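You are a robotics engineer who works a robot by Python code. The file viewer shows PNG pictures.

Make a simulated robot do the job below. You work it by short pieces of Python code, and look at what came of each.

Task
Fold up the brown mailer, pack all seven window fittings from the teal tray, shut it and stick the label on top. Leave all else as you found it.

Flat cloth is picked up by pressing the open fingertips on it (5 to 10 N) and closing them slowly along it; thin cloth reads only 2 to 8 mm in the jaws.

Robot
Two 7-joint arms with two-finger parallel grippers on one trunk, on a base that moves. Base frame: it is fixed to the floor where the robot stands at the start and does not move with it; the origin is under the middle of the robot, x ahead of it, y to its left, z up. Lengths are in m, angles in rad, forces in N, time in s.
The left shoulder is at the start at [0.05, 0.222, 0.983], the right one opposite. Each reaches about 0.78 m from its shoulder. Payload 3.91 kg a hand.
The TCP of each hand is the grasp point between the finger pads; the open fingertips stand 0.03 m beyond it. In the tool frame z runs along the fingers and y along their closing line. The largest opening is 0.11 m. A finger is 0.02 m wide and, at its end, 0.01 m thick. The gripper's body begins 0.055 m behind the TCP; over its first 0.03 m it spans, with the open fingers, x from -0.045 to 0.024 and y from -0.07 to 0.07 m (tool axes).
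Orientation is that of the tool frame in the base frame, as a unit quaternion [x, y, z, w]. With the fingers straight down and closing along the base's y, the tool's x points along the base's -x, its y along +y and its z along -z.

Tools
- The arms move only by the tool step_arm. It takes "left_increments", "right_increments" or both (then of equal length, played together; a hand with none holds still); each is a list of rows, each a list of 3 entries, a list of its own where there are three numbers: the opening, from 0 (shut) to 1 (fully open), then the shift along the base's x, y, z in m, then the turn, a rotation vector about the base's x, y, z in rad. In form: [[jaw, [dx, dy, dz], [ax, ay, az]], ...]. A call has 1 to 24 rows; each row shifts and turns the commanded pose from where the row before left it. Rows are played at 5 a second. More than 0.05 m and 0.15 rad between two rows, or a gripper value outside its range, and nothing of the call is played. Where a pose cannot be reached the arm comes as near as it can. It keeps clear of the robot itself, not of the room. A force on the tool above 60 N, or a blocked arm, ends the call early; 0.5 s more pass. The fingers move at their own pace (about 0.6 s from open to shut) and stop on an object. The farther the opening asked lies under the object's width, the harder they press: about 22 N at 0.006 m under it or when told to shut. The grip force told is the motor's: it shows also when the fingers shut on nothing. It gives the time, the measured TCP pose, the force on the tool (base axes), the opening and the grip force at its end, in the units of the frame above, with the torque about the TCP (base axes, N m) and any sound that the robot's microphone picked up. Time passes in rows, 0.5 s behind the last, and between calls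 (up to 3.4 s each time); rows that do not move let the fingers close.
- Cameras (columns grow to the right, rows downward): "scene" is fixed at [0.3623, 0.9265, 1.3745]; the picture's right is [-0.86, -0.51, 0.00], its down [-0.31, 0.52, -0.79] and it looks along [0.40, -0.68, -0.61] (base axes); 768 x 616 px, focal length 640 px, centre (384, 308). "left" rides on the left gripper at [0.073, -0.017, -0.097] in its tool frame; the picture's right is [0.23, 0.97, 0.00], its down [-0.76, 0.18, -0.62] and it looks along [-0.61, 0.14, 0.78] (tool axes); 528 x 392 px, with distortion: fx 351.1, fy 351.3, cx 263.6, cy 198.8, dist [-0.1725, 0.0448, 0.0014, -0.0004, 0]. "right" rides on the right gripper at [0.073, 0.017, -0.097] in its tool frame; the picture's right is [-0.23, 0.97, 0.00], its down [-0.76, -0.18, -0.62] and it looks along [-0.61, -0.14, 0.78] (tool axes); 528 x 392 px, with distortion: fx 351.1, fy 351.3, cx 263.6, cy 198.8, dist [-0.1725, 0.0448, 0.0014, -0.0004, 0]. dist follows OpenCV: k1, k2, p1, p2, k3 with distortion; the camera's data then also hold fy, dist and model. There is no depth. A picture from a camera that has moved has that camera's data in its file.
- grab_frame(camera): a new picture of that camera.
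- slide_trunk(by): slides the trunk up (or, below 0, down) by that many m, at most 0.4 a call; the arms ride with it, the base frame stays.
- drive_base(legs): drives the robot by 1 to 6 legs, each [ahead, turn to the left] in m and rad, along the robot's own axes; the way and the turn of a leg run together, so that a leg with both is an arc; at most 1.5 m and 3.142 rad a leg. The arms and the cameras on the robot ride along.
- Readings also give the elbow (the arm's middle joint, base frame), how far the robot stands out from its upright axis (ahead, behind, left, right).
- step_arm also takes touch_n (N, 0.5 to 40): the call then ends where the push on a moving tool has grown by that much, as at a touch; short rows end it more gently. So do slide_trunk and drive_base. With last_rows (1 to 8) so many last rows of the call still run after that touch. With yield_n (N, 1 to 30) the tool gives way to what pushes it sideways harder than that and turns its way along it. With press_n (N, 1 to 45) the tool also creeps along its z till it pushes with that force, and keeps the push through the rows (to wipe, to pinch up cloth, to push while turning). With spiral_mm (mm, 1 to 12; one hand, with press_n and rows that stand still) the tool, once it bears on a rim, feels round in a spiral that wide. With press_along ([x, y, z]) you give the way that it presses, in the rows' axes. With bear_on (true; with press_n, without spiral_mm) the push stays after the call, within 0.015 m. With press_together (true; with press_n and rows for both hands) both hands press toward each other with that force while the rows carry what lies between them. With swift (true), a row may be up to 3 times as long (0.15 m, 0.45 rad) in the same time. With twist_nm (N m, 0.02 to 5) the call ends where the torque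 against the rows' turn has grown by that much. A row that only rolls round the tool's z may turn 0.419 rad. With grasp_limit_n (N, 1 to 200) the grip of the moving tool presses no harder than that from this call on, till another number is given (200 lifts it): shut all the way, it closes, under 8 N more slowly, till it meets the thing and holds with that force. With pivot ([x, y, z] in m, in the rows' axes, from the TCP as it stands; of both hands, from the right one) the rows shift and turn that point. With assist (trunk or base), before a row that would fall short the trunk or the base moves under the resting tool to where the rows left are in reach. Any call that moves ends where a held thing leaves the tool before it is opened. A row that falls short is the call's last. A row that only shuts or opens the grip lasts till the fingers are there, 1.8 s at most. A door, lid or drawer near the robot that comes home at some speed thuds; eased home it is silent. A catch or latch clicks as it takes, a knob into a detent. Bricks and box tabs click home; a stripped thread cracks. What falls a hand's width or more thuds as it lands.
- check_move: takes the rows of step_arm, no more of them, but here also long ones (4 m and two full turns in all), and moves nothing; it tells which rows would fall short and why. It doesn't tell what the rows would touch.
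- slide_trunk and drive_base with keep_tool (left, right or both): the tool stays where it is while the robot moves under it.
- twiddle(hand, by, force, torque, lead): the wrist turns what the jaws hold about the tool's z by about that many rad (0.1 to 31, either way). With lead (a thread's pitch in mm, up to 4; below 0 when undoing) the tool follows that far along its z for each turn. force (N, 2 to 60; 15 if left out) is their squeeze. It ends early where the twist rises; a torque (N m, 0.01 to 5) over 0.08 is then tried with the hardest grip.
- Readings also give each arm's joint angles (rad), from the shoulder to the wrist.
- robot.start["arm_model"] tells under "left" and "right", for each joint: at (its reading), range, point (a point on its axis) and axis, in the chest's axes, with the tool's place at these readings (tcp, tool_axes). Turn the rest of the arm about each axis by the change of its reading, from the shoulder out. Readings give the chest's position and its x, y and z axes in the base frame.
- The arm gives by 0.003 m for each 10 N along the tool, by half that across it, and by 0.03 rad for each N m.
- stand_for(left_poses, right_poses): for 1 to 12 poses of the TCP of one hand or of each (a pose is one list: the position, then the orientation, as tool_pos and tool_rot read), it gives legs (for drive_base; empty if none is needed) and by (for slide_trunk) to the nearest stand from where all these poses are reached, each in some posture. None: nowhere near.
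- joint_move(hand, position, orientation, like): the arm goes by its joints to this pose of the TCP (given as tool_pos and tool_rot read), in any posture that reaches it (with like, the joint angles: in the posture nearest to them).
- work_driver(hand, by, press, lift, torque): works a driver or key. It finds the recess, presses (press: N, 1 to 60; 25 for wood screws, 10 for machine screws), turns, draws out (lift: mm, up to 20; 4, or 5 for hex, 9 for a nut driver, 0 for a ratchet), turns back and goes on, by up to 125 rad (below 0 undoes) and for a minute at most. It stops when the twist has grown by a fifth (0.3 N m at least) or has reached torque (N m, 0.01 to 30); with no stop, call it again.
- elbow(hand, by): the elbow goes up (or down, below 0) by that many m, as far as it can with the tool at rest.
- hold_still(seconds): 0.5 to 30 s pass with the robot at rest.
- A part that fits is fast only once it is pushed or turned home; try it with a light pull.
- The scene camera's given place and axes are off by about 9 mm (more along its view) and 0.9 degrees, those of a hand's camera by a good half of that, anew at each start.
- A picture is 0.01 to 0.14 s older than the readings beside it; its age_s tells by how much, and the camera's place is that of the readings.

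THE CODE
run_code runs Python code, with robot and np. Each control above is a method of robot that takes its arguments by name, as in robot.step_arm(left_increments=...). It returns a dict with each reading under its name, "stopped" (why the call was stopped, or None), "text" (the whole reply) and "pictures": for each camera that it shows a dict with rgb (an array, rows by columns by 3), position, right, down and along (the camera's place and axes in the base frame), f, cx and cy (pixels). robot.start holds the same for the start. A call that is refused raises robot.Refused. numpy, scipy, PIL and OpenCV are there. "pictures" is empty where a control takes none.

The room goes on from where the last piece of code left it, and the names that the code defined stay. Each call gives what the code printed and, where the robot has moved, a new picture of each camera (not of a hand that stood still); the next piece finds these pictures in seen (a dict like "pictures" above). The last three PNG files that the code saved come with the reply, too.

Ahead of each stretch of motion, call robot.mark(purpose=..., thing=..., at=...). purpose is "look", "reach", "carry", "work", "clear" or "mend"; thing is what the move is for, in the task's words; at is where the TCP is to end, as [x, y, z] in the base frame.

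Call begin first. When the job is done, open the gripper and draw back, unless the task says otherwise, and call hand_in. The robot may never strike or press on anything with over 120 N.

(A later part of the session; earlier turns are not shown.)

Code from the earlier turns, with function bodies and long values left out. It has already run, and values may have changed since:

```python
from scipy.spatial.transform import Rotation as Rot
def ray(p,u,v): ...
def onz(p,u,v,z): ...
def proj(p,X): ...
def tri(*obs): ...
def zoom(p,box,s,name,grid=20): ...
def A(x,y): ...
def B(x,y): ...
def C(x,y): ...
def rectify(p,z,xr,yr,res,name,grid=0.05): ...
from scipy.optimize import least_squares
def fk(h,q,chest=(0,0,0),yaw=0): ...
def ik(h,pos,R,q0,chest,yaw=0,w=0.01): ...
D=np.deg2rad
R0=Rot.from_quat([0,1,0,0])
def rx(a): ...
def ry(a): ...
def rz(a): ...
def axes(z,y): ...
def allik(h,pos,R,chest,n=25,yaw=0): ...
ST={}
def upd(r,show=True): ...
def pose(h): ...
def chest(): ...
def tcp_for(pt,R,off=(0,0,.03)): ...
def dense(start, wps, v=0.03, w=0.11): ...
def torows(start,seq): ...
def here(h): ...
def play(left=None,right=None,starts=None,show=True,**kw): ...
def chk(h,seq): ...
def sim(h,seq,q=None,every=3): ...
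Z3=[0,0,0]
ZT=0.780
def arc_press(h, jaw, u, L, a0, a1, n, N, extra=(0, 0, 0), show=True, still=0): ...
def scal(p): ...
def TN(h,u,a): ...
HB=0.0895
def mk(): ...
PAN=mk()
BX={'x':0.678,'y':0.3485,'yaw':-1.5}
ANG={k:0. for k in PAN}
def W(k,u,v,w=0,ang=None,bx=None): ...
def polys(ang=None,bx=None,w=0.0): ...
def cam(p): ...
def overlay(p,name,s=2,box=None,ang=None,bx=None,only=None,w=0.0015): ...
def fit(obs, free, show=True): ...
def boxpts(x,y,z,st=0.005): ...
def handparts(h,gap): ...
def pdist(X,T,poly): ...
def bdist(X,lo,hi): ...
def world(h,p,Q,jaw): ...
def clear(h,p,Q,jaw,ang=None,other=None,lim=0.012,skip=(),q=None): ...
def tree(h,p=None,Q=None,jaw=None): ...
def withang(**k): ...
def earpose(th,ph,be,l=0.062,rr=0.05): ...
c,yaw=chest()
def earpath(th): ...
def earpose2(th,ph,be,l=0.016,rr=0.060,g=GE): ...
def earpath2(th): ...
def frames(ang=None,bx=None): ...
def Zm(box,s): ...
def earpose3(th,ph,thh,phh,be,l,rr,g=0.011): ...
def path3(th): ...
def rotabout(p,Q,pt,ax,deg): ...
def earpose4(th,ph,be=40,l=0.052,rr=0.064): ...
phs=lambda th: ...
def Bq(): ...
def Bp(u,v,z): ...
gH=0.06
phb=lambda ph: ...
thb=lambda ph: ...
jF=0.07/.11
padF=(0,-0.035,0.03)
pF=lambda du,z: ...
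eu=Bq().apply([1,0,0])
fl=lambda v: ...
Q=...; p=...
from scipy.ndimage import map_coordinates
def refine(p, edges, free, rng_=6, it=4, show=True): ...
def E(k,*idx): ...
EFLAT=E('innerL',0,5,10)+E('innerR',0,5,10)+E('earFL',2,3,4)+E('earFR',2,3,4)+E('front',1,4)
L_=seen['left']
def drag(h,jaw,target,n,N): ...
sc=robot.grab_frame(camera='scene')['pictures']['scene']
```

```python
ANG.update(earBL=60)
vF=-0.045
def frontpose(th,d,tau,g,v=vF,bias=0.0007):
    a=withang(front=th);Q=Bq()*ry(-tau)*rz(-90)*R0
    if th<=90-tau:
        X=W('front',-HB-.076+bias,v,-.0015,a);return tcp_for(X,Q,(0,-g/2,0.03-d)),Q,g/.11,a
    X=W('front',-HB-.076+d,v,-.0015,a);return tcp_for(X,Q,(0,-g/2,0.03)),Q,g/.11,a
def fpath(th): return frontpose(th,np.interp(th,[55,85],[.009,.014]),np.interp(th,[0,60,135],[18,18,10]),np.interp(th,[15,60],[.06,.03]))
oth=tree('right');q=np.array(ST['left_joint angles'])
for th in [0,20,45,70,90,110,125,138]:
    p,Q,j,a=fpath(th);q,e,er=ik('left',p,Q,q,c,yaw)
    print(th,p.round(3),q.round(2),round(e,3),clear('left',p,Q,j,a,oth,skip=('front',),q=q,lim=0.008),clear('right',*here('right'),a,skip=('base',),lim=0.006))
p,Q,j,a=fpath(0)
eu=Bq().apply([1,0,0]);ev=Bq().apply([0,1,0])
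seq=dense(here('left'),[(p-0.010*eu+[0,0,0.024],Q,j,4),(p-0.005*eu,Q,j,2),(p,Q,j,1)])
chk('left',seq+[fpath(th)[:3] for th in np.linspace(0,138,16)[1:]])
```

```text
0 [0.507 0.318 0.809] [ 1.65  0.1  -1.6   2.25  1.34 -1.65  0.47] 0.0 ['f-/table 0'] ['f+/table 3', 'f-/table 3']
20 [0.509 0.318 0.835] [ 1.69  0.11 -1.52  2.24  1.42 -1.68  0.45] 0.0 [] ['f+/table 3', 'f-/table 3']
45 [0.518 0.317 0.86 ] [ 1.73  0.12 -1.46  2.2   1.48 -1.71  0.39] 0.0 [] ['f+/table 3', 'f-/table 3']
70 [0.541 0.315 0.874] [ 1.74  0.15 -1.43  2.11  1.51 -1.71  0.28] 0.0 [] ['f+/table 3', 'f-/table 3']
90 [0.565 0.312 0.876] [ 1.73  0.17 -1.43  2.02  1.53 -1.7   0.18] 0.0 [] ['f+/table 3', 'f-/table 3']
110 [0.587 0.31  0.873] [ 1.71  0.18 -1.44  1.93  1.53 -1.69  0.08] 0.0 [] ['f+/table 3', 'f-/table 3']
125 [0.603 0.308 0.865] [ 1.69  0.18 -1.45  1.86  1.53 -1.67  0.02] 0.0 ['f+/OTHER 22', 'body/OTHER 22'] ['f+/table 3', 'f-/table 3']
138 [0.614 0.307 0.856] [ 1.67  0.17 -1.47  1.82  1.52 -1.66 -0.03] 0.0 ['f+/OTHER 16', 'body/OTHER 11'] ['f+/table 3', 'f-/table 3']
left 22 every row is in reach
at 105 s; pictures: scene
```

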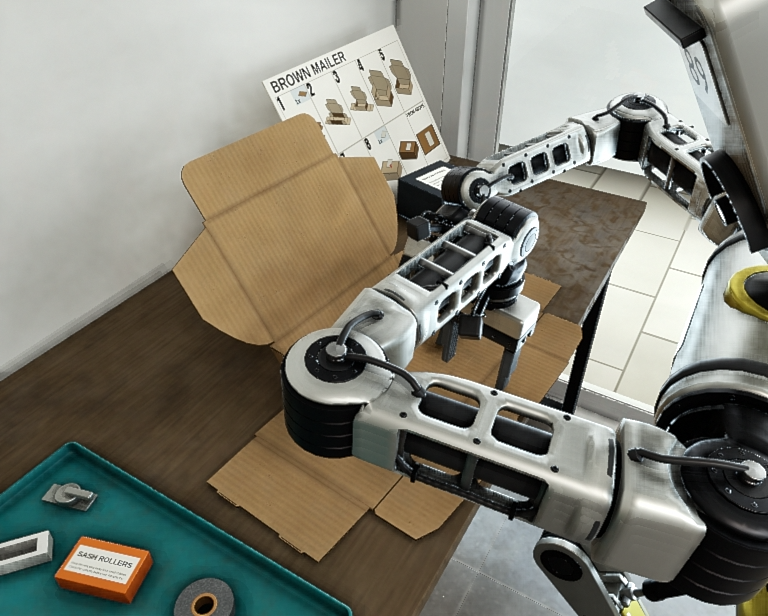

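```python
def fpath(th): return frontpose(th,np.interp(th,[55,85],[.009,.014]),np.interp(th,[0,60,135],[18,18,15]),np.interp(th,[15,60],[.06,.03]))
robot.mark(purpose='work',thing='hold down the mailer base',at=fl(pose('right')[0]))
r=upd(robot.step_arm(right_increments=[[gH/.11,fl(-0.0006*eu-0.0004*ev),Z3]]*2,press_n=25,press_along=[0,0,-1],bear_on=True),False)
p,Q,j,a=fpath(0)
robot.mark(purpose='reach',thing='brown mailer front wall',at=fl(p))
seq=dense(here('left'),[(p-0.011*eu+[0,0,0.022],Q,j,4),(p-0.005*eu,Q,j,2)])
r=play(seq,show=False)
r=play(dense(here('left'),[(p,Q,j,2)]))
```

```text
stopped: None
  L [0.5061, 0.3189, 0.8099] F [-0.2, 0.9, -0.9] T [0.03, -0.02, 0.0] gap 0.0607 g 0.5 q [ 1.68  0.09 -1.61  2.24  1.36 -1.63  0.48]
  R [0.6759, 0.2728, 0.8127] F [7.2, 1.6, 25.9] T [0.34, 0.4, -0.06] gap 0.0589 g 0.1 q [ 1.71  0.78 -1.81  1.84 -1.12  0.88 -0.7 ]
  > left joints allow a turn about the tool's z of: [3.491, -2.618]
at 108 s; pictures: scene, left
```

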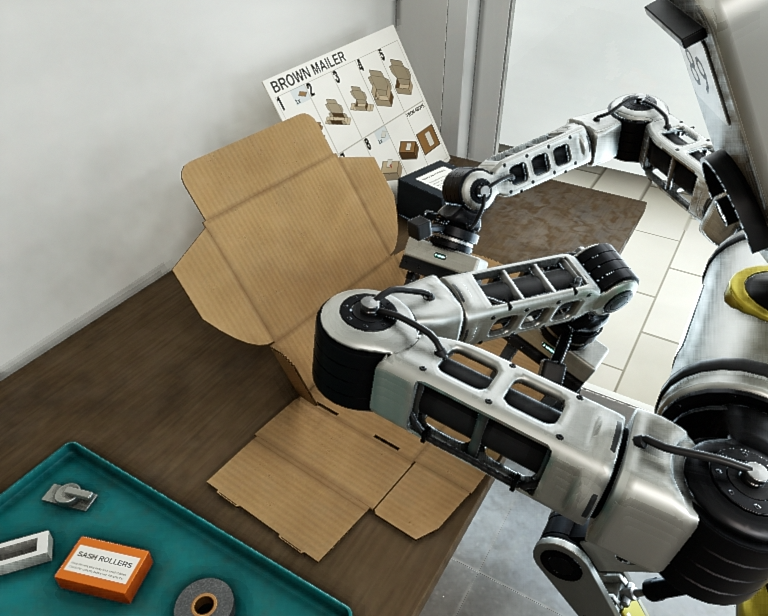

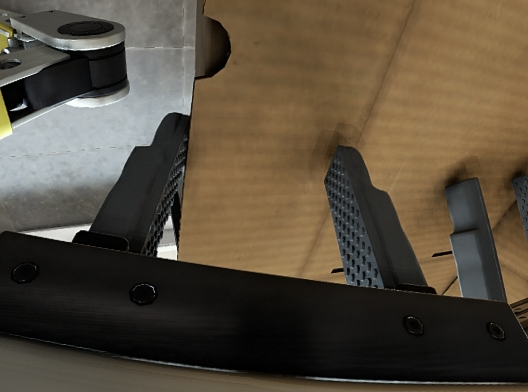

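```python
robot.mark(purpose='work',thing='fold up the front wall',at=fl(fpath(135)[0]))
j=0.06/.11
r=arc_press('left',j,-eu,0.076,0,26,7,5,still=2)
print(TN('left',-eu,26))
```

```text
stopped: None
  L [0.5134, 0.3175, 0.8406] F [-5.9, 0.9, -3.3] T [-0.05, 0.08, 0.03] gap 0.0618 g 3.1 q [ 1.73  0.12 -1.52  2.22  1.46 -1.65  0.42]
  R [0.6759, 0.2728, 0.8128] F [6.6, 3.1, 24.9] T [0.31, 0.39, -0.05] gap 0.0589 g 0.0 q [ 1.71  0.78 -1.81  1.84 -1.12  0.88 -0.7 ]
  > left joints allow a turn about the tool's z of: [3.316, -2.618]
N 3.9 T 5.6
at 110 s; pictures: scene, left
```

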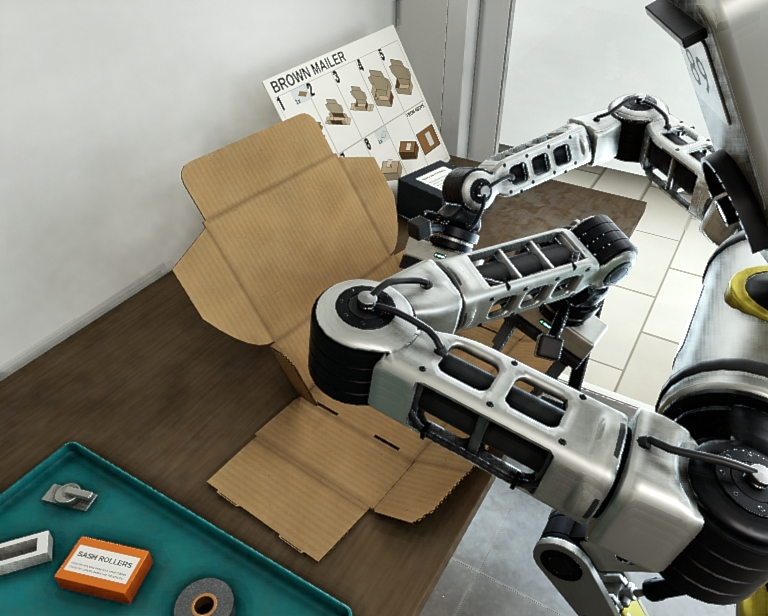

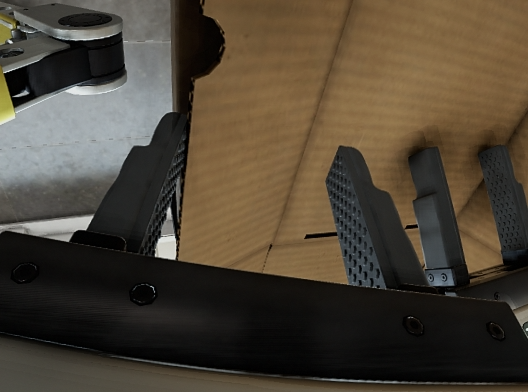

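```python
seq=[fpath(th)[:3] for th in np.linspace(26,135,14)[1:]]
r=play(seq+[seq[-1]]*2)
for i in range(3):
    r=upd(robot.hold_still(seconds=1.5),False);print(r['left_ft_force'],r['left_wrist_torque'],r['left_grasp_force'])
```

```text
stopped: None
  L [0.6098, 0.308, 0.863] F [-2.5, 0.1, 2.6] T [0.04, 0.12, 0.02] gap 0.0309 g 1.3 q [ 1.72  0.18 -1.49  1.89  1.47 -1.64  0.04]
  R [0.6757, 0.2726, 0.813] F [7.2, 2.4, 24.3] T [0.31, 0.39, -0.15] gap 0.0585 g 0.0 q [ 1.71  0.79 -1.81  1.84 -1.12  0.88 -0.69]
  > left joints allow a turn about the tool's z of: [2.967, -2.967]
[-3.5, -0.7, 1.9] [0.01, 0.09, 0.02] 0.5
[-3.0, -0.8, 2.6] [0.06, 0.07, 0.01] 1.1
[-2.7, -0.8, 2.2] [-0.05, 0.09, 0.01] 1.1
at 118 s; pictures: scene, left
```

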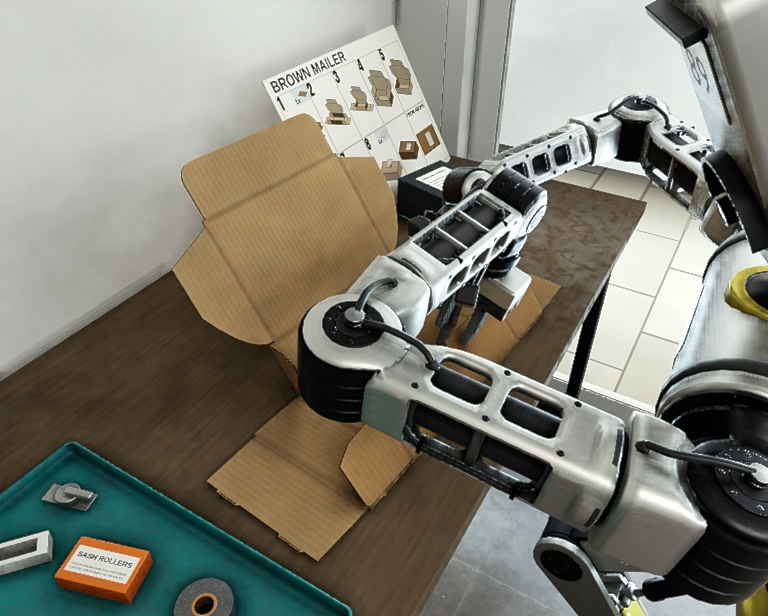

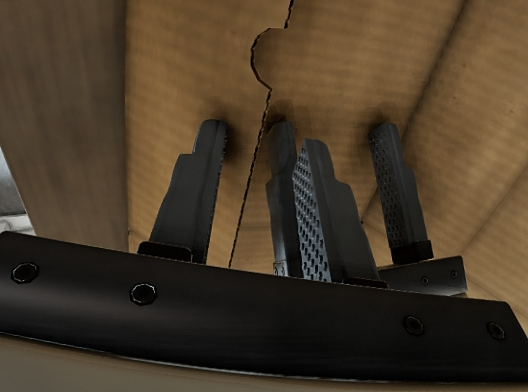

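```python
sc=seen['scene'];ANG.update(front=130)
fit([(sc,'earFL',(-HB-.058,.218,-.0015),(340.5,464.5)),(sc,'earFL',(-HB-.004,.217,-.0015),(367,508))],['front'])
p,Q=pose('left');X=p+Q.apply([0,-.0155,.03]);T=frames()['front'];print((X-T[:3,3])@T[:3,:3]+[HB,0,0])
overlay(sc,'b.png',4,(300,380,480,560))
```

```text
{'front': np.float64(133.7393)} res [ 0.4  4.2  2.6 -0.3]
[-0.065  -0.0446 -0.0018]
at 118 s; pictures: b.png
```

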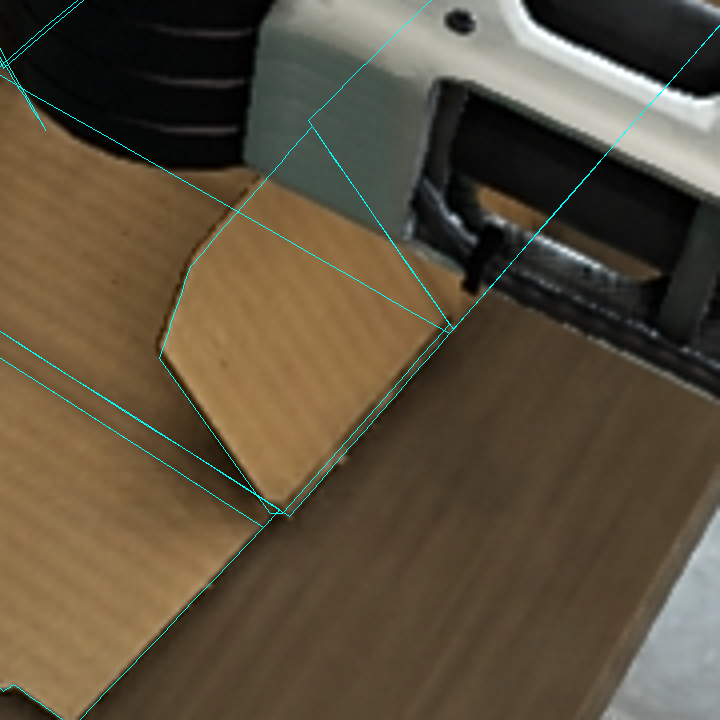

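```python
seq=[frontpose(th,.012,np.interp(th,[134,156],[15,22]),.03)[:3] for th in np.linspace(134,156,7)[1:]]
print([clear('left',*s,withang(front=th),oth,skip=('front',),lim=-0.004) for s,th in zip(seq,np.linspace(134,156,7)[1:])])
r=play(seq,touch_n=3.5)
p,Q=pose('left');X=p+Q.apply([0,-.0155,.03]);T=frames()['base'];X=(X-T[:3,3])@T[:3,:3];print(X,np.degrees(np.arctan2(X[2],-(X[0]+HB))))
```

```text
[[], [], [], [], [], ['f+/OTHER 10']]
stopped: stopped in row 2 (left hand): the force on the tool changed by as much as was asked; the commanded pose now lies on the row's line, as far along as the tool got
  L [0.6115, 0.3077, 0.8623] F [-1.3, 0.2, 2.5] T [0.05, 0.06, 0.03] gap 0.0304 g 0.3 q [ 1.72  0.18 -1.5   1.89  1.46 -1.64  0.04]
  R [0.6757, 0.2726, 0.813] F [5.7, 2.6, 24.6] T [0.34, 0.41, -0.13] gap 0.0585 g 0.1 q [ 1.72  0.79 -1.81  1.84 -1.12  0.88 -0.69]
  > left joints allow a turn about the tool's z of: [2.967, -2.967]
  > stopped in row 2 (left hand): the force on the tool changed by as much as was asked; the commanded pose now lies on the row's line, as far along as the tool got
[-0.0441 -0.0446  0.0477] 133.54055512275983
at 119 s; pictures: scene
```

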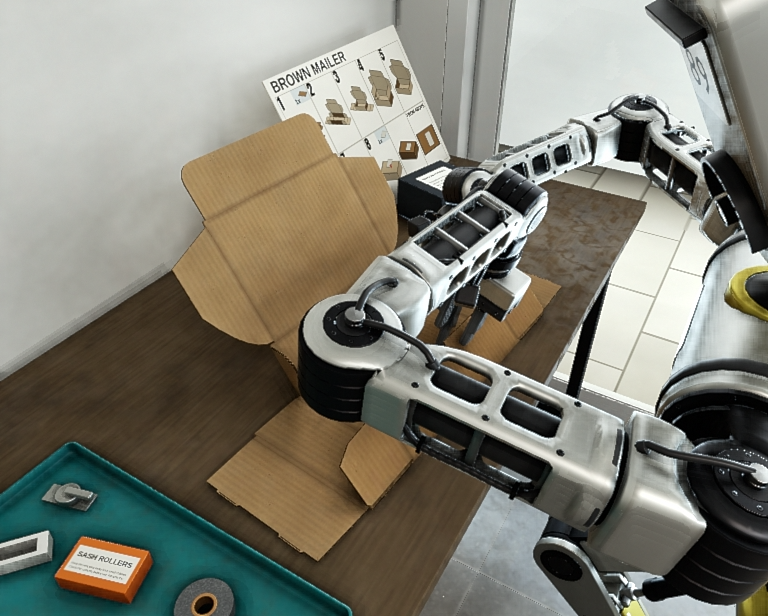

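```python
def earposeG(name,th,ph,be,l,rr,flip=False):
    # name: earFL, earFR, earBL, earBR ; hand in the ear's plane, be from the ear's length toward its top
    wall='front' if name[3]=='F' else 'back';su=-1 if wall=='front' else 1;sv=1 if name[4]=='L' else -1
    a=withang(**{wall:th,name:ph});T=frames(a)[name];er,el,n=su*T[:3,0],sv*T[:3,1],T[:3,2]
    return (T@np.array([su*(HB+rr),sv*(.1345+l),0,1]))[:3],axes(-(np.cos(D(be))*el+np.sin(D(be))*er),n if flip else -n),a
robot.mark(purpose='clear',thing='front wall',at=[0.54,0.32,0.88])
seq=[frontpose(th,.012,15,.03)[:3] for th in np.linspace(134,76,7)[1:]]
p,Q,j=seq[-1]
pe,Qe,a=earposeG('earFL',68,0,88,0.055,0.125,True)
seq+=dense(seq[-1],[(p-0.014*eu+[0,0.012,0.006],Q,0.45,1),(p-0.014*eu+[0,0.04,0.026],Q,0.45,1),(pe,Qe,0.45,5)])
print(pe,(Qe*Q.inv()).magnitude())
r=play(seq)
```

```text
[0.537  0.5508 0.8974] 0.12705592171094277
stopped: None
  L [0.5355, 0.476, 0.8968] F [-0.2, -0.2, -0.2] T [0.0, 0.02, 0.0] gap 0.0494 g 0.1 q [ 1.75  0.8  -1.26  2.51  1.65 -1.73  0.05]
  R [0.6757, 0.2726, 0.813] F [4.8, 2.4, 25.8] T [0.34, 0.39, -0.16] gap 0.0585 g 0.0 q [ 1.72  0.79 -1.81  1.84 -1.12  0.88 -0.69]
  > left hand out of reach, approached as far as the arm can: row 12 (row 12: joint 4 at its end (1 is at the shoulder); short by 0.036 m and 0.017 rad)
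  > left joints allow a turn about the tool's z of: [2.967, -2.967]
at 122 s; pictures: scene, left
```

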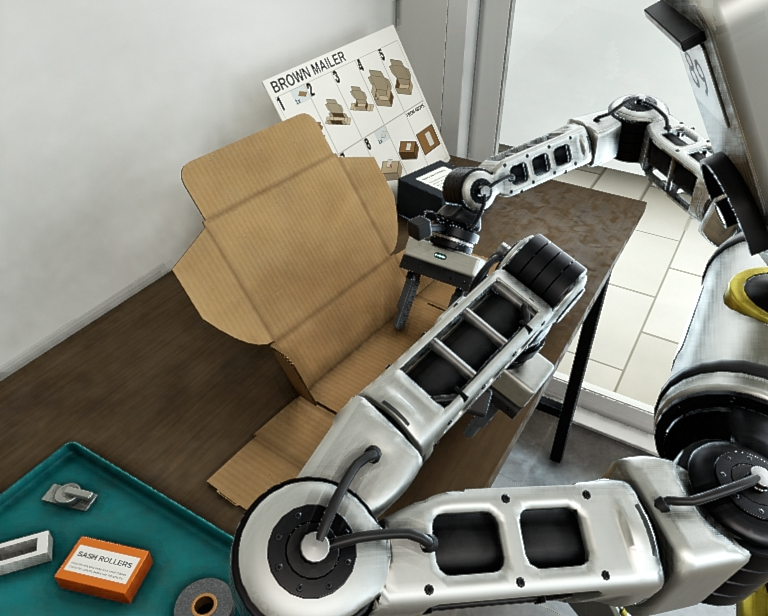

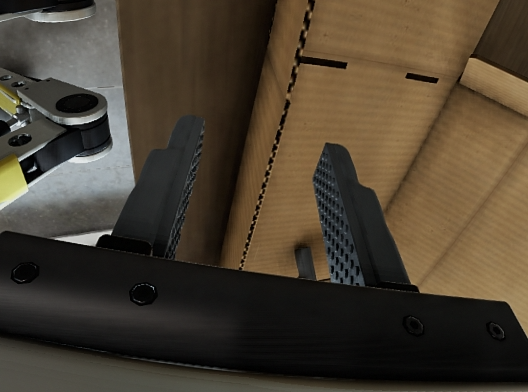

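```python
L_=seen['left'];sc=seen['scene']
def fitline(p,k,a,b,pix,key,lo,hi,w=0):
    best=[]
    for v in np.arange(lo,hi,.5):
        T=frames(withang(**{key:v}))[k];X=np.array([(T@np.r_[np.array(a)+t*(np.array(b)-np.array(a)),w,1])[:3] for t in np.linspace(0,1,200)])
        cc=X-cam(p)['position'];dep=cc@p['along'];ok=(dep>.02)&(np.hypot(cc@p['right'],cc@p['down'])<1.3*dep)
        if ok.sum()<2: continue
        q=proj(cam(p),X[ok]);best.append((np.mean([np.linalg.norm(q-np.array(x),axis=1).min() for x in pix]),v))
    e,v=min(best);ANG[key]=float(v);print(key,v,'err',round(e,1))
fitline(L_,'front',(-HB-.076,-.135),(-HB-.076,.135),[(290,92),(243,268)],'front',40,110)
refine(sc,E('dustL',3,4,5)+E('dustR',4,5),['back'],rng_=8)
fit([(L_,'earBL',(HB+.004,.217),(470,58))],['earBL'])
overlay(L_,'a.png');overlay(sc,'b.png',3,(150,90,590,570))
```

```text
front 75.5 err 2.7
{'back': 55.8019} 30 med 0.25
{'earBL': np.float64(69.5883)} res [2.6 1.4]
at 122 s; pictures: a.png, b.png
```

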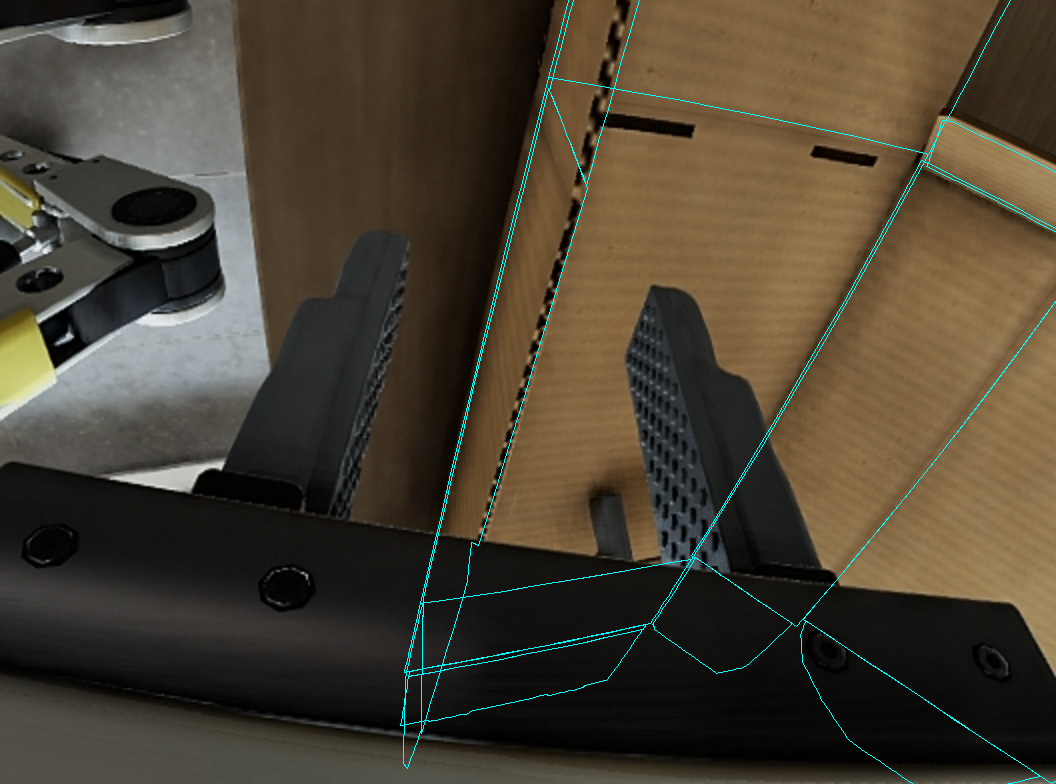

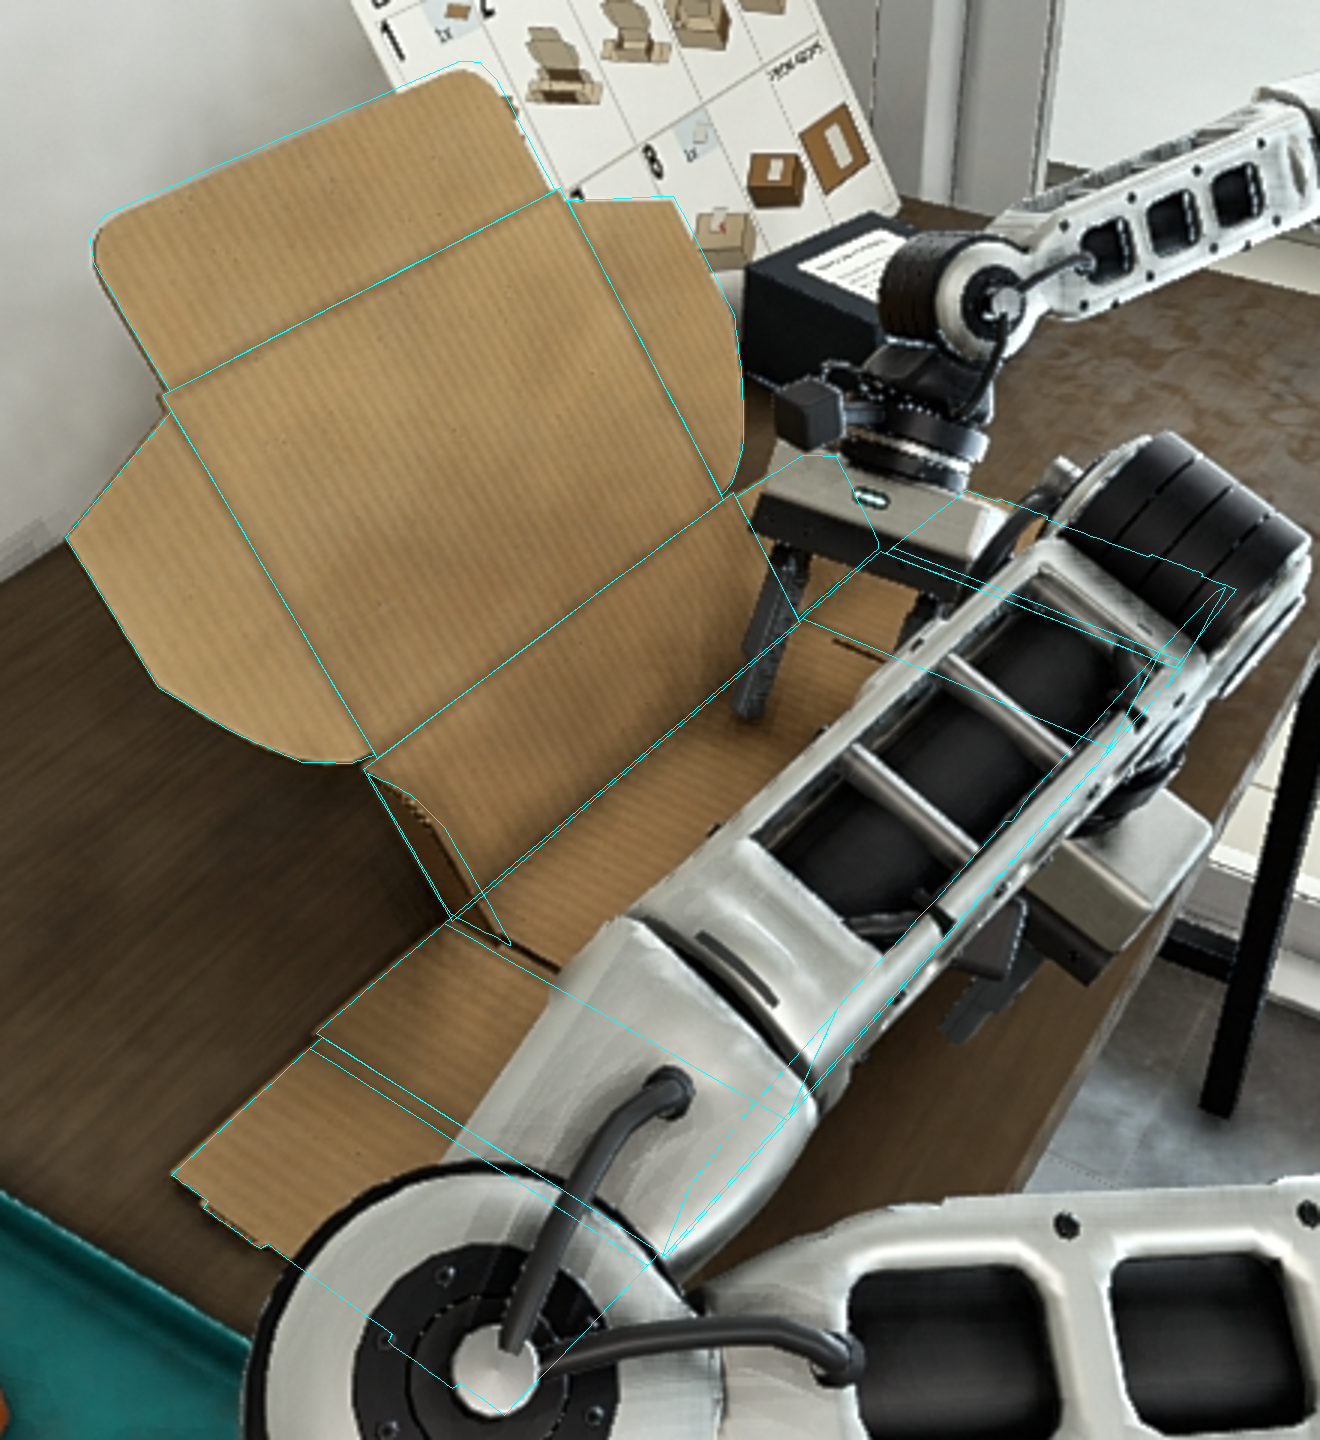

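```python
ANG.update(front=75,earBL=68)
p1,Q1,a=earposeG('earFL',82,0,88,0.055,0.118,True);p2,Q2,a=earposeG('earFL',82,0,88,0.055,0.072,True)
seq1=dense(here('left'),[(p1,Q1,0.45,3),(p2,Q2,0.3,3),(earposeG('earFL',83,0,88,0.055,0.068,True)[0],Q2,0.05,2)])
phs=np.linspace(0,133,18)[1:]
seq2=[(*earposeG('earFL',83,ph,88,0.055,0.068,True)[:2],0.05) for ph in phs]
oth=tree('right');q=np.array(ST['left_joint angles'])
print([clear('left',*s,None,oth,lim=0.004) for s in seq1[:6]])
for ph,s in list(zip(phs,seq2))[::4]:
    q,e,er=ik('left',s[0],s[1],q,c,yaw);print(round(ph),q.round(2),round(e,3),clear('left',*s,withang(front=83,earFL=ph),oth,skip=('earFL',),q=q))
chk('left',seq1+seq2)
```

```text
[[], [], [], [], [], []]
8 [ 1.57  1.07 -1.35  2.3   1.63 -1.65 -0.57] 0.0 []
39 [ 1.58  0.96 -1.36  2.18  1.62 -1.68 -1.13] 0.0 []
70 [ 1.59  0.84 -1.37  2.1   1.61 -1.7  -1.63] 0.0 []
102 [ 1.6   0.73 -1.38  2.08  1.6  -1.72 -2.1 ] 0.0 []
133 [ 1.6   0.65 -1.39  2.11  1.59 -1.73 -2.53] 0.0 []
left 25 every row is in reach
at 122 s; pictures: scene
```

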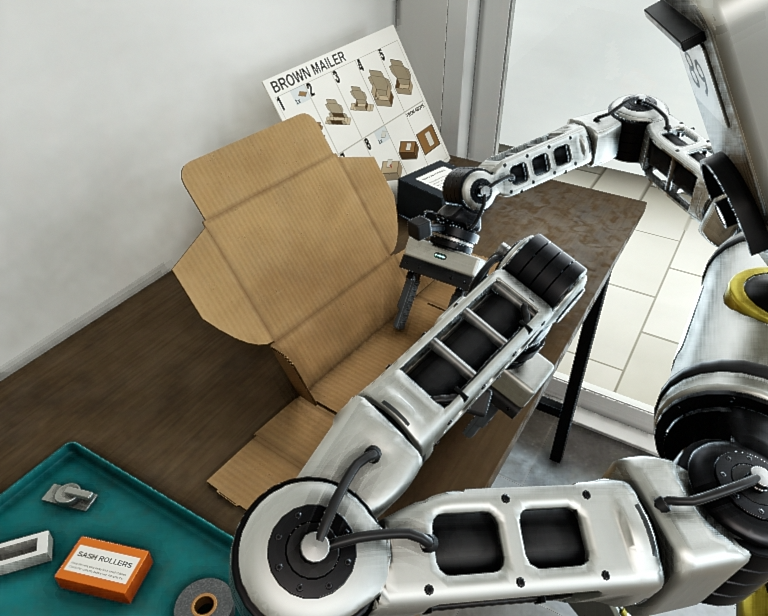

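```python
def post_ear(ph,yawd,sv=1,su=-1,z=0.05,l=0.057,uh=0.094):
    # shut fingers as a post behind the ear's outer face
    el=np.array([-su*np.sin(D(ph)),sv*np.cos(D(ph))]);n=np.array([-su*np.cos(D(ph)),-sv*np.sin(D(ph))])
    Q=Bq()*rz(yawd)*R0;nb=Q.inv().apply(Bq().apply([*n,0]));s=0.01*(abs(nb[0])+abs(nb[1]))+0.002
    c_=np.array([su*uh,sv*.1345])+l*el-s*n
    return tcp_for(Bp(c_[0],c_[1],z),Q),Q,0.0
p1,Q1,_=post_ear(-24,-80,z=0.092)
robot.mark(purpose='reach',thing='brown mailer front left ear',at=fl(post_ear(-24,-80)[0]))
sq=dense(here('left'),[(p1,Q1,0.0,4)])
print(p1,[clear('left',*s,lim=0.004) for s in sq]);chk('left',sq+[post_ear(-24,-78)])
```

```text
[0.5424 0.5415 0.902 ] [[], [], [], []]
left 5 every row is in reach
at 122 s; pictures: scene
```

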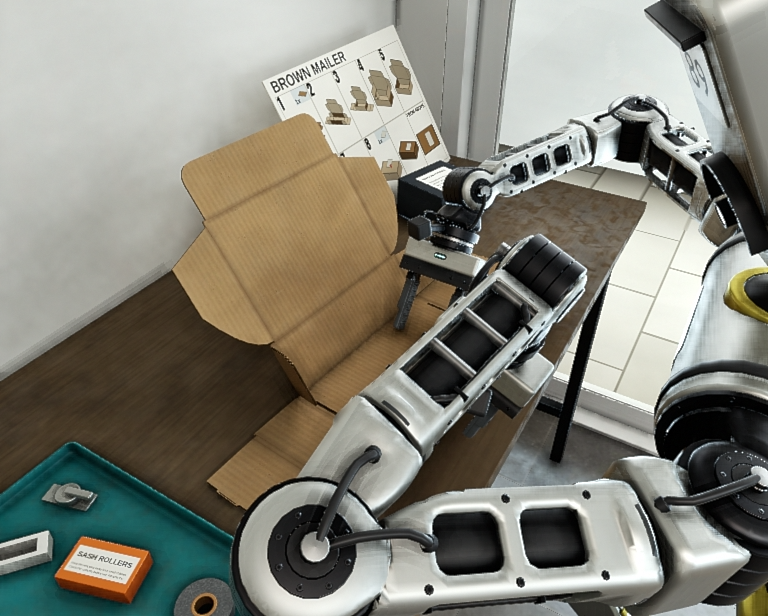

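```python
r=play(sq)
print('err',pose('left')[0]-p1)
if np.linalg.norm(pose('left')[0]-p1)<0.045:
    sq=dense(here('left'),[(*post_ear(-25,-76),2)])
    r=play(sq,show=False);print('err',pose('left')[0]-sq[-1][0],ST['left_ft_force'])
    if not r['stopped'] and np.linalg.norm(ST['left_ft_force'])<3:
        robot.mark(purpose='work',thing='fold in the front left ear',at=fl(post_ear(138,0)[0]))
        sq=[post_ear(ph,np.interp(ph,[-25,138],[-76,-8]),uh=np.interp(ph,[0,80,138],[.094,.094,.106])) for ph in np.linspace(-25,138,14)[1:]]
        print([clear('left',*s,None,tree('right'),lim=0.002,skip=('earFL',)) for s in sq])
        r=play(sq+[sq[-1]])
```

```text
stopped: None
  L [0.5418, 0.5413, 0.9016] F [0.0, 1.1, 0.7] T [0.01, -0.02, -0.01] gap 0.0001 g 15.5 q [ 1.69  1.01 -1.24  2.3   1.92 -1.83 -0.14]
  R [0.6756, 0.2726, 0.813] F [6.3, 2.9, 25.1] T [0.32, 0.37, -0.16] gap 0.0585 g 0.0 q [ 1.72  0.79 -1.81  1.84 -1.12  0.88 -0.69]
  > left joints allow a turn about the tool's z of: [2.793, -3.142]
err [-0.0006 -0.0002 -0.0004]
err [ 0.0005 -0.001  -0.0003] [0.8, 1.3, 0.0]
[[], [], [], [], [], [], [], [], [], [], [], [], []]
stopped: None
  L [0.6083, 0.4575, 0.8612] F [0.1, 1.0, 0.0] T [0.03, 0.04, -0.01] gap 0.0001 g 15.2 q [ 1.66  0.66 -1.42  2.03  1.72 -1.72  1.16]
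  R [0.6756, 0.2726, 0.813] F [5.3, 1.7, 25.3] T [0.33, 0.37, -0.15] gap 0.0584 g 0.0 q [ 1.72  0.79 -1.81  1.84 -1.12  0.88 -0.69]
  > left joints allow a turn about the tool's z of: [4.014, -1.92]
at 127 s; pictures: scene, left
```

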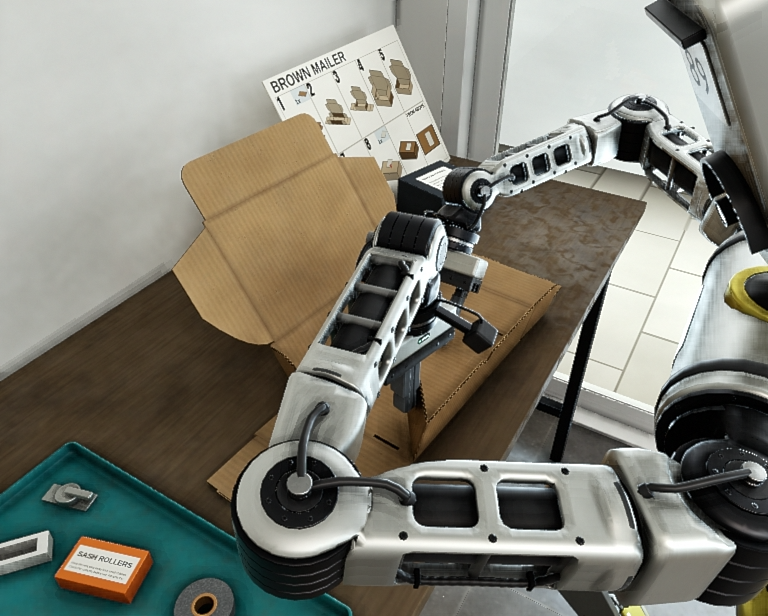

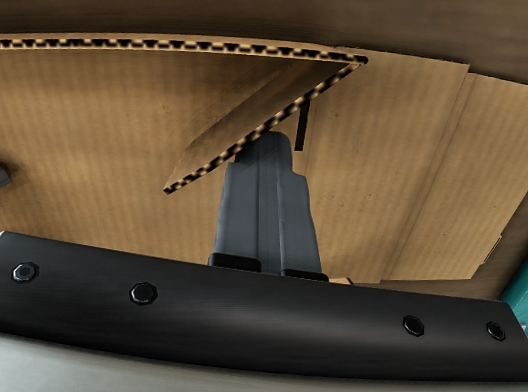

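```python
L_=seen['left'];ANG.update(earFL=130)
fit([(L_,'earFL',(-HB-.058,.218,0),(166,191)),(L_,'front',(-HB-.076,.1345,0),(366,60))],['front','earFL'])
overlay(L_,'a.png',w=0)
```

```text
{'front': np.float64(79.0835), 'earFL': np.float64(140.1658)} res [ 6.3 -5.6 13.   3.3]
at 127 s; pictures: a.png
```

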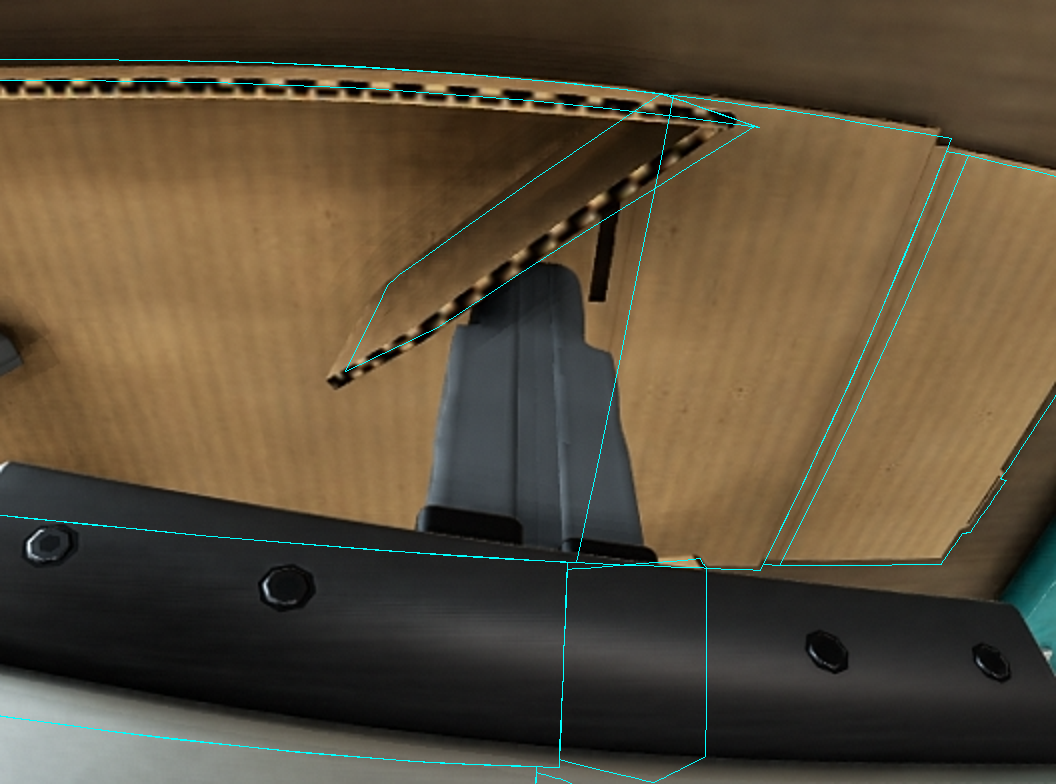

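```python
ANG.update(front=75,earFL=72)
YC=-0.002
RS=Bq()*rx(-5.5)*R0;gS=0.05;jS=gS/.11;padS=(0,gS/2,0.03)
pS=lambda dv,z:tcp_for(Bp(0,0.297+dv,z)+[0,YC,0],RS,padS)
p,Q,_=here('left')
sq=dense(here('left'),[(p+0.006*eu+0.008*ev+[0,0,0.042],Q,0.0,2),(p+0.03*eu+0.06*ev+[0,0,0.055],RS,0.1,2),(pS(0.0,0.085),RS,jS,3),(pS(0.006,0.02),RS,jS,3),(pS(0.006,0.005),RS,jS,2)])
print([clear('left',*s,lim=0.005) for s in sq])
robot.mark(purpose='reach',thing='brown mailer left side flap',at=fl(pS(0.003,0.0003)))
r=play(sq,show=False)
r=upd(robot.step_arm(right_increments=[[gH/.11,[0.0005,0.0005,0],Z3]]*2,press_n=26,press_along=[0,0,-1],bear_on=True))
p,Q=pose('left');print('pad',p+Q.apply(padS))
fr=robot.grab_frame(camera='left')['pictures']['left'];overlay(fr,'a.png')
```

```text
[[], [], [], [], [], [], [], [], [], [], [], ['f+/innerL 4', 'f+/table 4']]
stopped: None
  L [0.6826, 0.6255, 0.8175] F [0.1, -0.9, 0.7] T [-0.02, 0.0, -0.02] gap 0.0506 g 0.1 q [ 1.48  1.06 -1.39  1.78  1.64 -1.63  0.62]
  R [0.6756, 0.2726, 0.813] F [1.5, -1.8, 26.2] T [0.21, 0.35, -0.16] gap 0.0584 g 0.0 q [ 1.71  0.78 -1.81  1.84 -1.12  0.88 -0.69]
  > right joints allow a turn about the tool's z of: [4.363, -2.269]
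pad [0.6849 0.6472 0.7851]
at 131 s; pictures: scene, left, a.png
```

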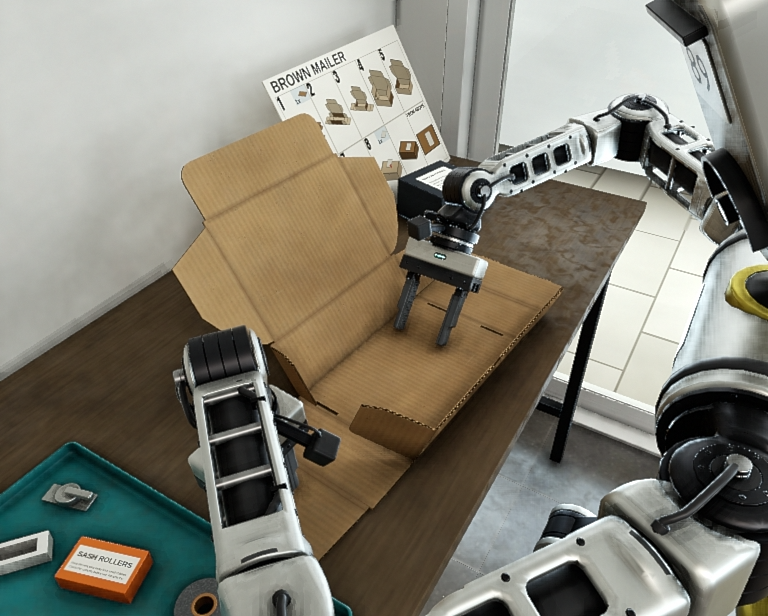

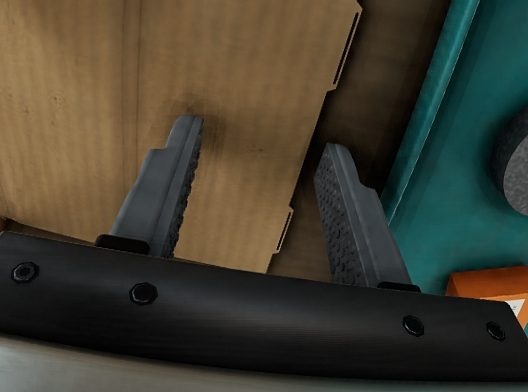

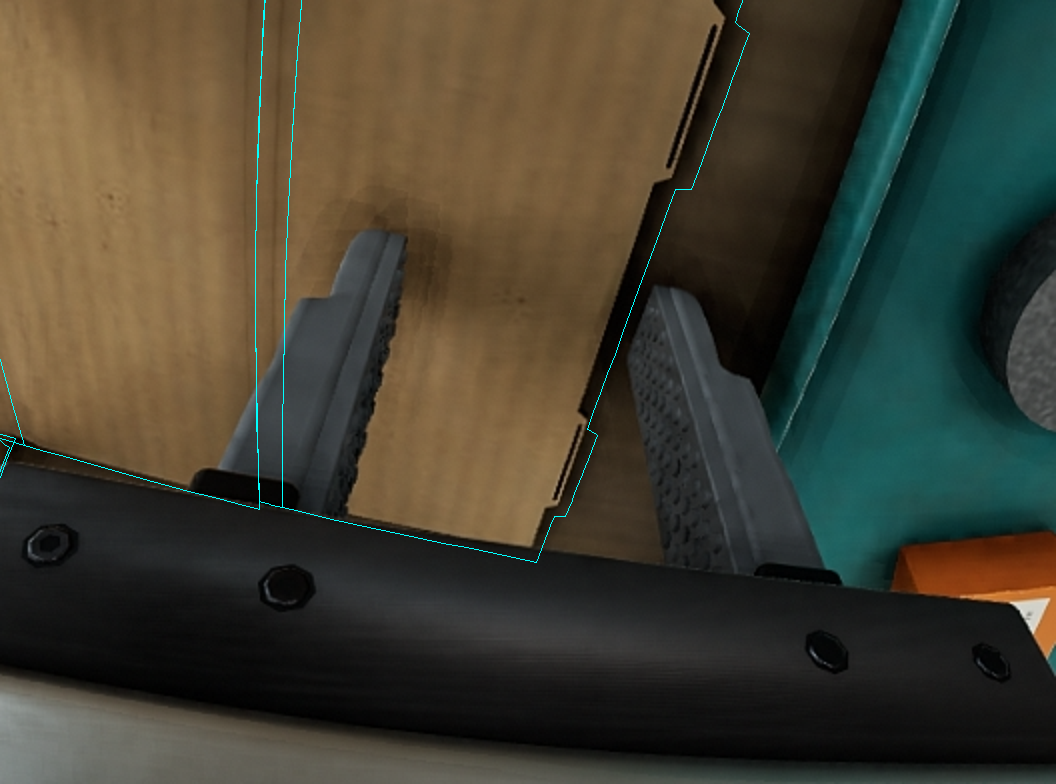

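```python
r=upd(robot.step_arm(left_increments=[[jS,fl(-0.002*ev+[0,0,-0.003]),Z3],[jS,fl(-0.0015*ev+[0,0,-0.0018]),Z3]]),False)
p,Q=pose('left');pd=p+Q.apply(padS);print('pad',pd,ST['left_ft_force'])
if pd[2]<0.7809:
    robot.mark(purpose='work',thing='fold up the left inner wall',at=[0.676,0.545,0.89])
    r=upd(robot.step_arm(left_increments=[[jS,Z3,Z3]]*4,press_n=8,press_along=fl(-ev)))
    p,Q=pose('left');pd=p+Q.apply(padS);print('pad',pd)
    if np.array(ST['left_ft_force'])@ev>6 and pd[1]>0.636:
        r=arc_press('left',jS,ev,0.0785,0,20,9,8,still=2)
        p,Q=pose('left');print('pad',p+Q.apply(padS),TN('left',ev,19))
```

```text
pad [0.6845 0.6437 0.7809] [-0.2, 2.7, 2.5]
stopped: None
  L [0.6823, 0.6193, 0.8119] F [-0.4, 3.6, 3.6] T [0.23, -0.02, 0.03] gap 0.0514 g 1.3 q [ 1.48  1.05 -1.39  1.78  1.62 -1.62  0.64]
  R [0.6756, 0.2727, 0.813] F [1.5, -2.3, 25.3] T [0.18, 0.35, -0.16] gap 0.0584 g 0.2 q [ 1.71  0.78 -1.81  1.84 -1.12  0.88 -0.69]
  > left joints allow a turn about the tool's z of: [3.491, -2.269]
pad [0.6845 0.6412 0.7796]
at 132 s; pictures: scene, left
```

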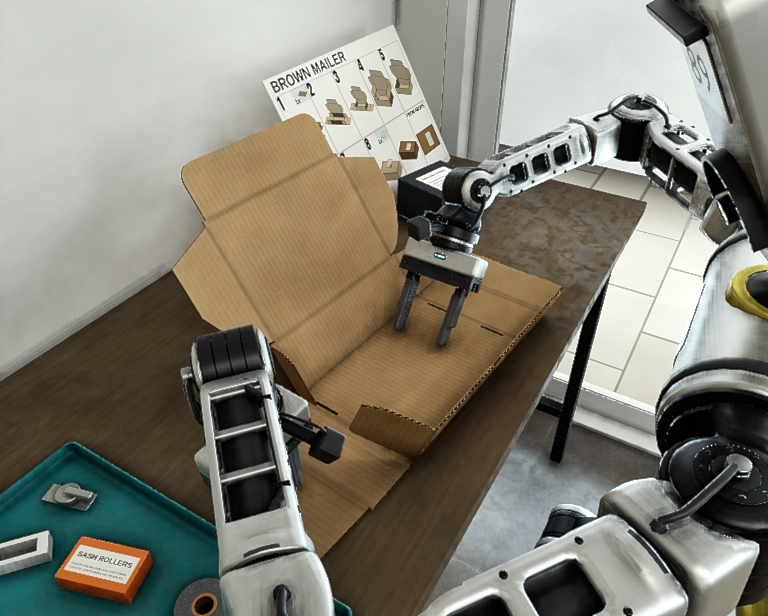

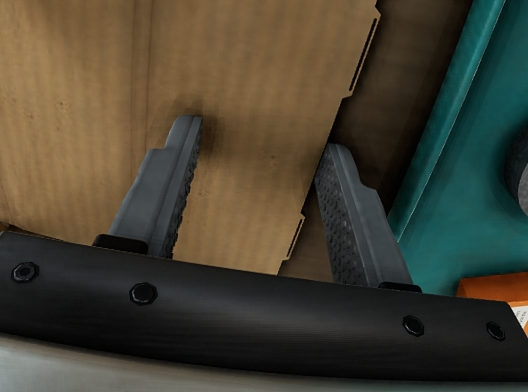

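```python
r=upd(robot.step_arm(left_increments=[[jS,fl(-0.0015*ev),Z3]]+[[jS,Z3,Z3]]*4,press_n=8,press_along=fl(-ev)))
p,Q=pose('left');pd=p+Q.apply(padS);print('pad',pd)
if np.array(ST['left_ft_force'])@ev>6.3 and pd[1]>0.636:
    r=arc_press('left',jS,ev,0.0785,0,20,10,8,extra=(0,0,0.001),still=2)
    p,Q=pose('left');print('pad',p+Q.apply(padS),TN('left',ev,19))
```

```text
stopped: None
  L [0.6819, 0.6192, 0.8127] F [0.6, 6.8, 2.8] T [0.3, -0.01, 0.02] gap 0.0519 g 2.8 q [ 1.48  1.04 -1.39  1.79  1.62 -1.63  0.65]
  R [0.6756, 0.2727, 0.813] F [3.0, -1.1, 26.2] T [0.22, 0.38, -0.14] gap 0.0584 g 0.1 q [ 1.71  0.78 -1.81  1.84 -1.12  0.88 -0.69]
  > left joints allow a turn about the tool's z of: [3.665, -2.269]
pad [0.6841 0.6414 0.7806]
stopped: None
  L [0.6823, 0.6154, 0.8398] F [2.0, 7.8, 2.2] T [0.3, -0.04, 0.02] gap 0.0526 g 4.3 q [ 1.52  1.03 -1.36  1.78  1.65 -1.69  0.67]
  R [0.6756, 0.2727, 0.813] F [2.0, -2.8, 25.2] T [0.16, 0.39, -0.14] gap 0.0584 g 0.2 q [ 1.71  0.78 -1.81  1.84 -1.12  0.88 -0.69]
  > left joints allow a turn about the tool's z of: [3.665, -2.269]
pad [0.6844 0.6376 0.8077] N 8.2 T 0.5
at 136 s; pictures: scene, left
```

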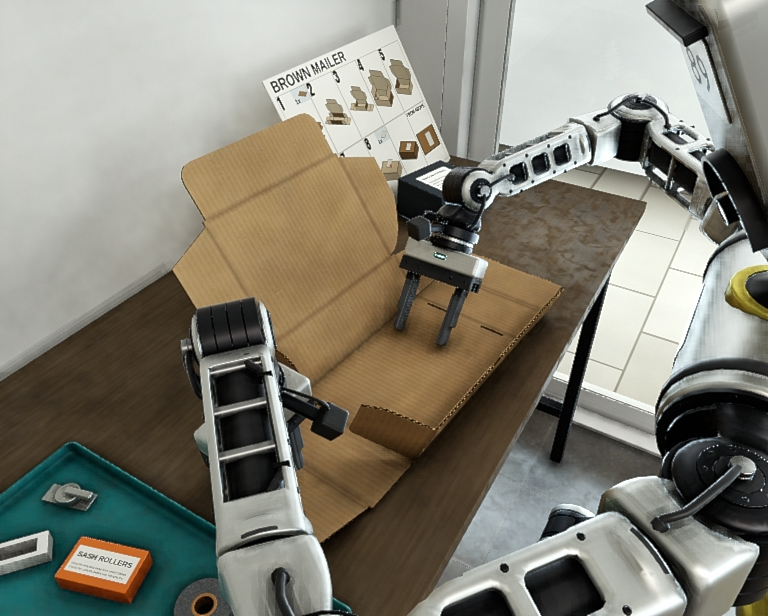

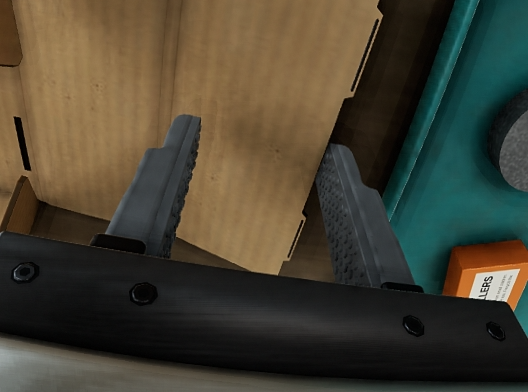

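```python
for a0,a1,N in((20,45,7),(45,70,6),(70,95,5)):
    r=arc_press('left',jS,ev,0.079,a0,a1,6,N,show=False,still=1)
    p,Q=pose('left');X=(p+Q.apply(padS)-W('base',0,.2165))@Bq().as_matrix();print(a1,X,np.hypot(X[1],X[2]).round(4),np.degrees(np.arctan2(X[2],X[1])).round(1),TN('left',ev,a1),r['stopped'])
    if np.linalg.norm(ST['left_ft_force'])<2.5: break
```

```text
45 [0.0006 0.0415 0.0498] 0.0648 50.2 N 0.2 T -0.1 None
at 138 s; pictures: scene, left
```

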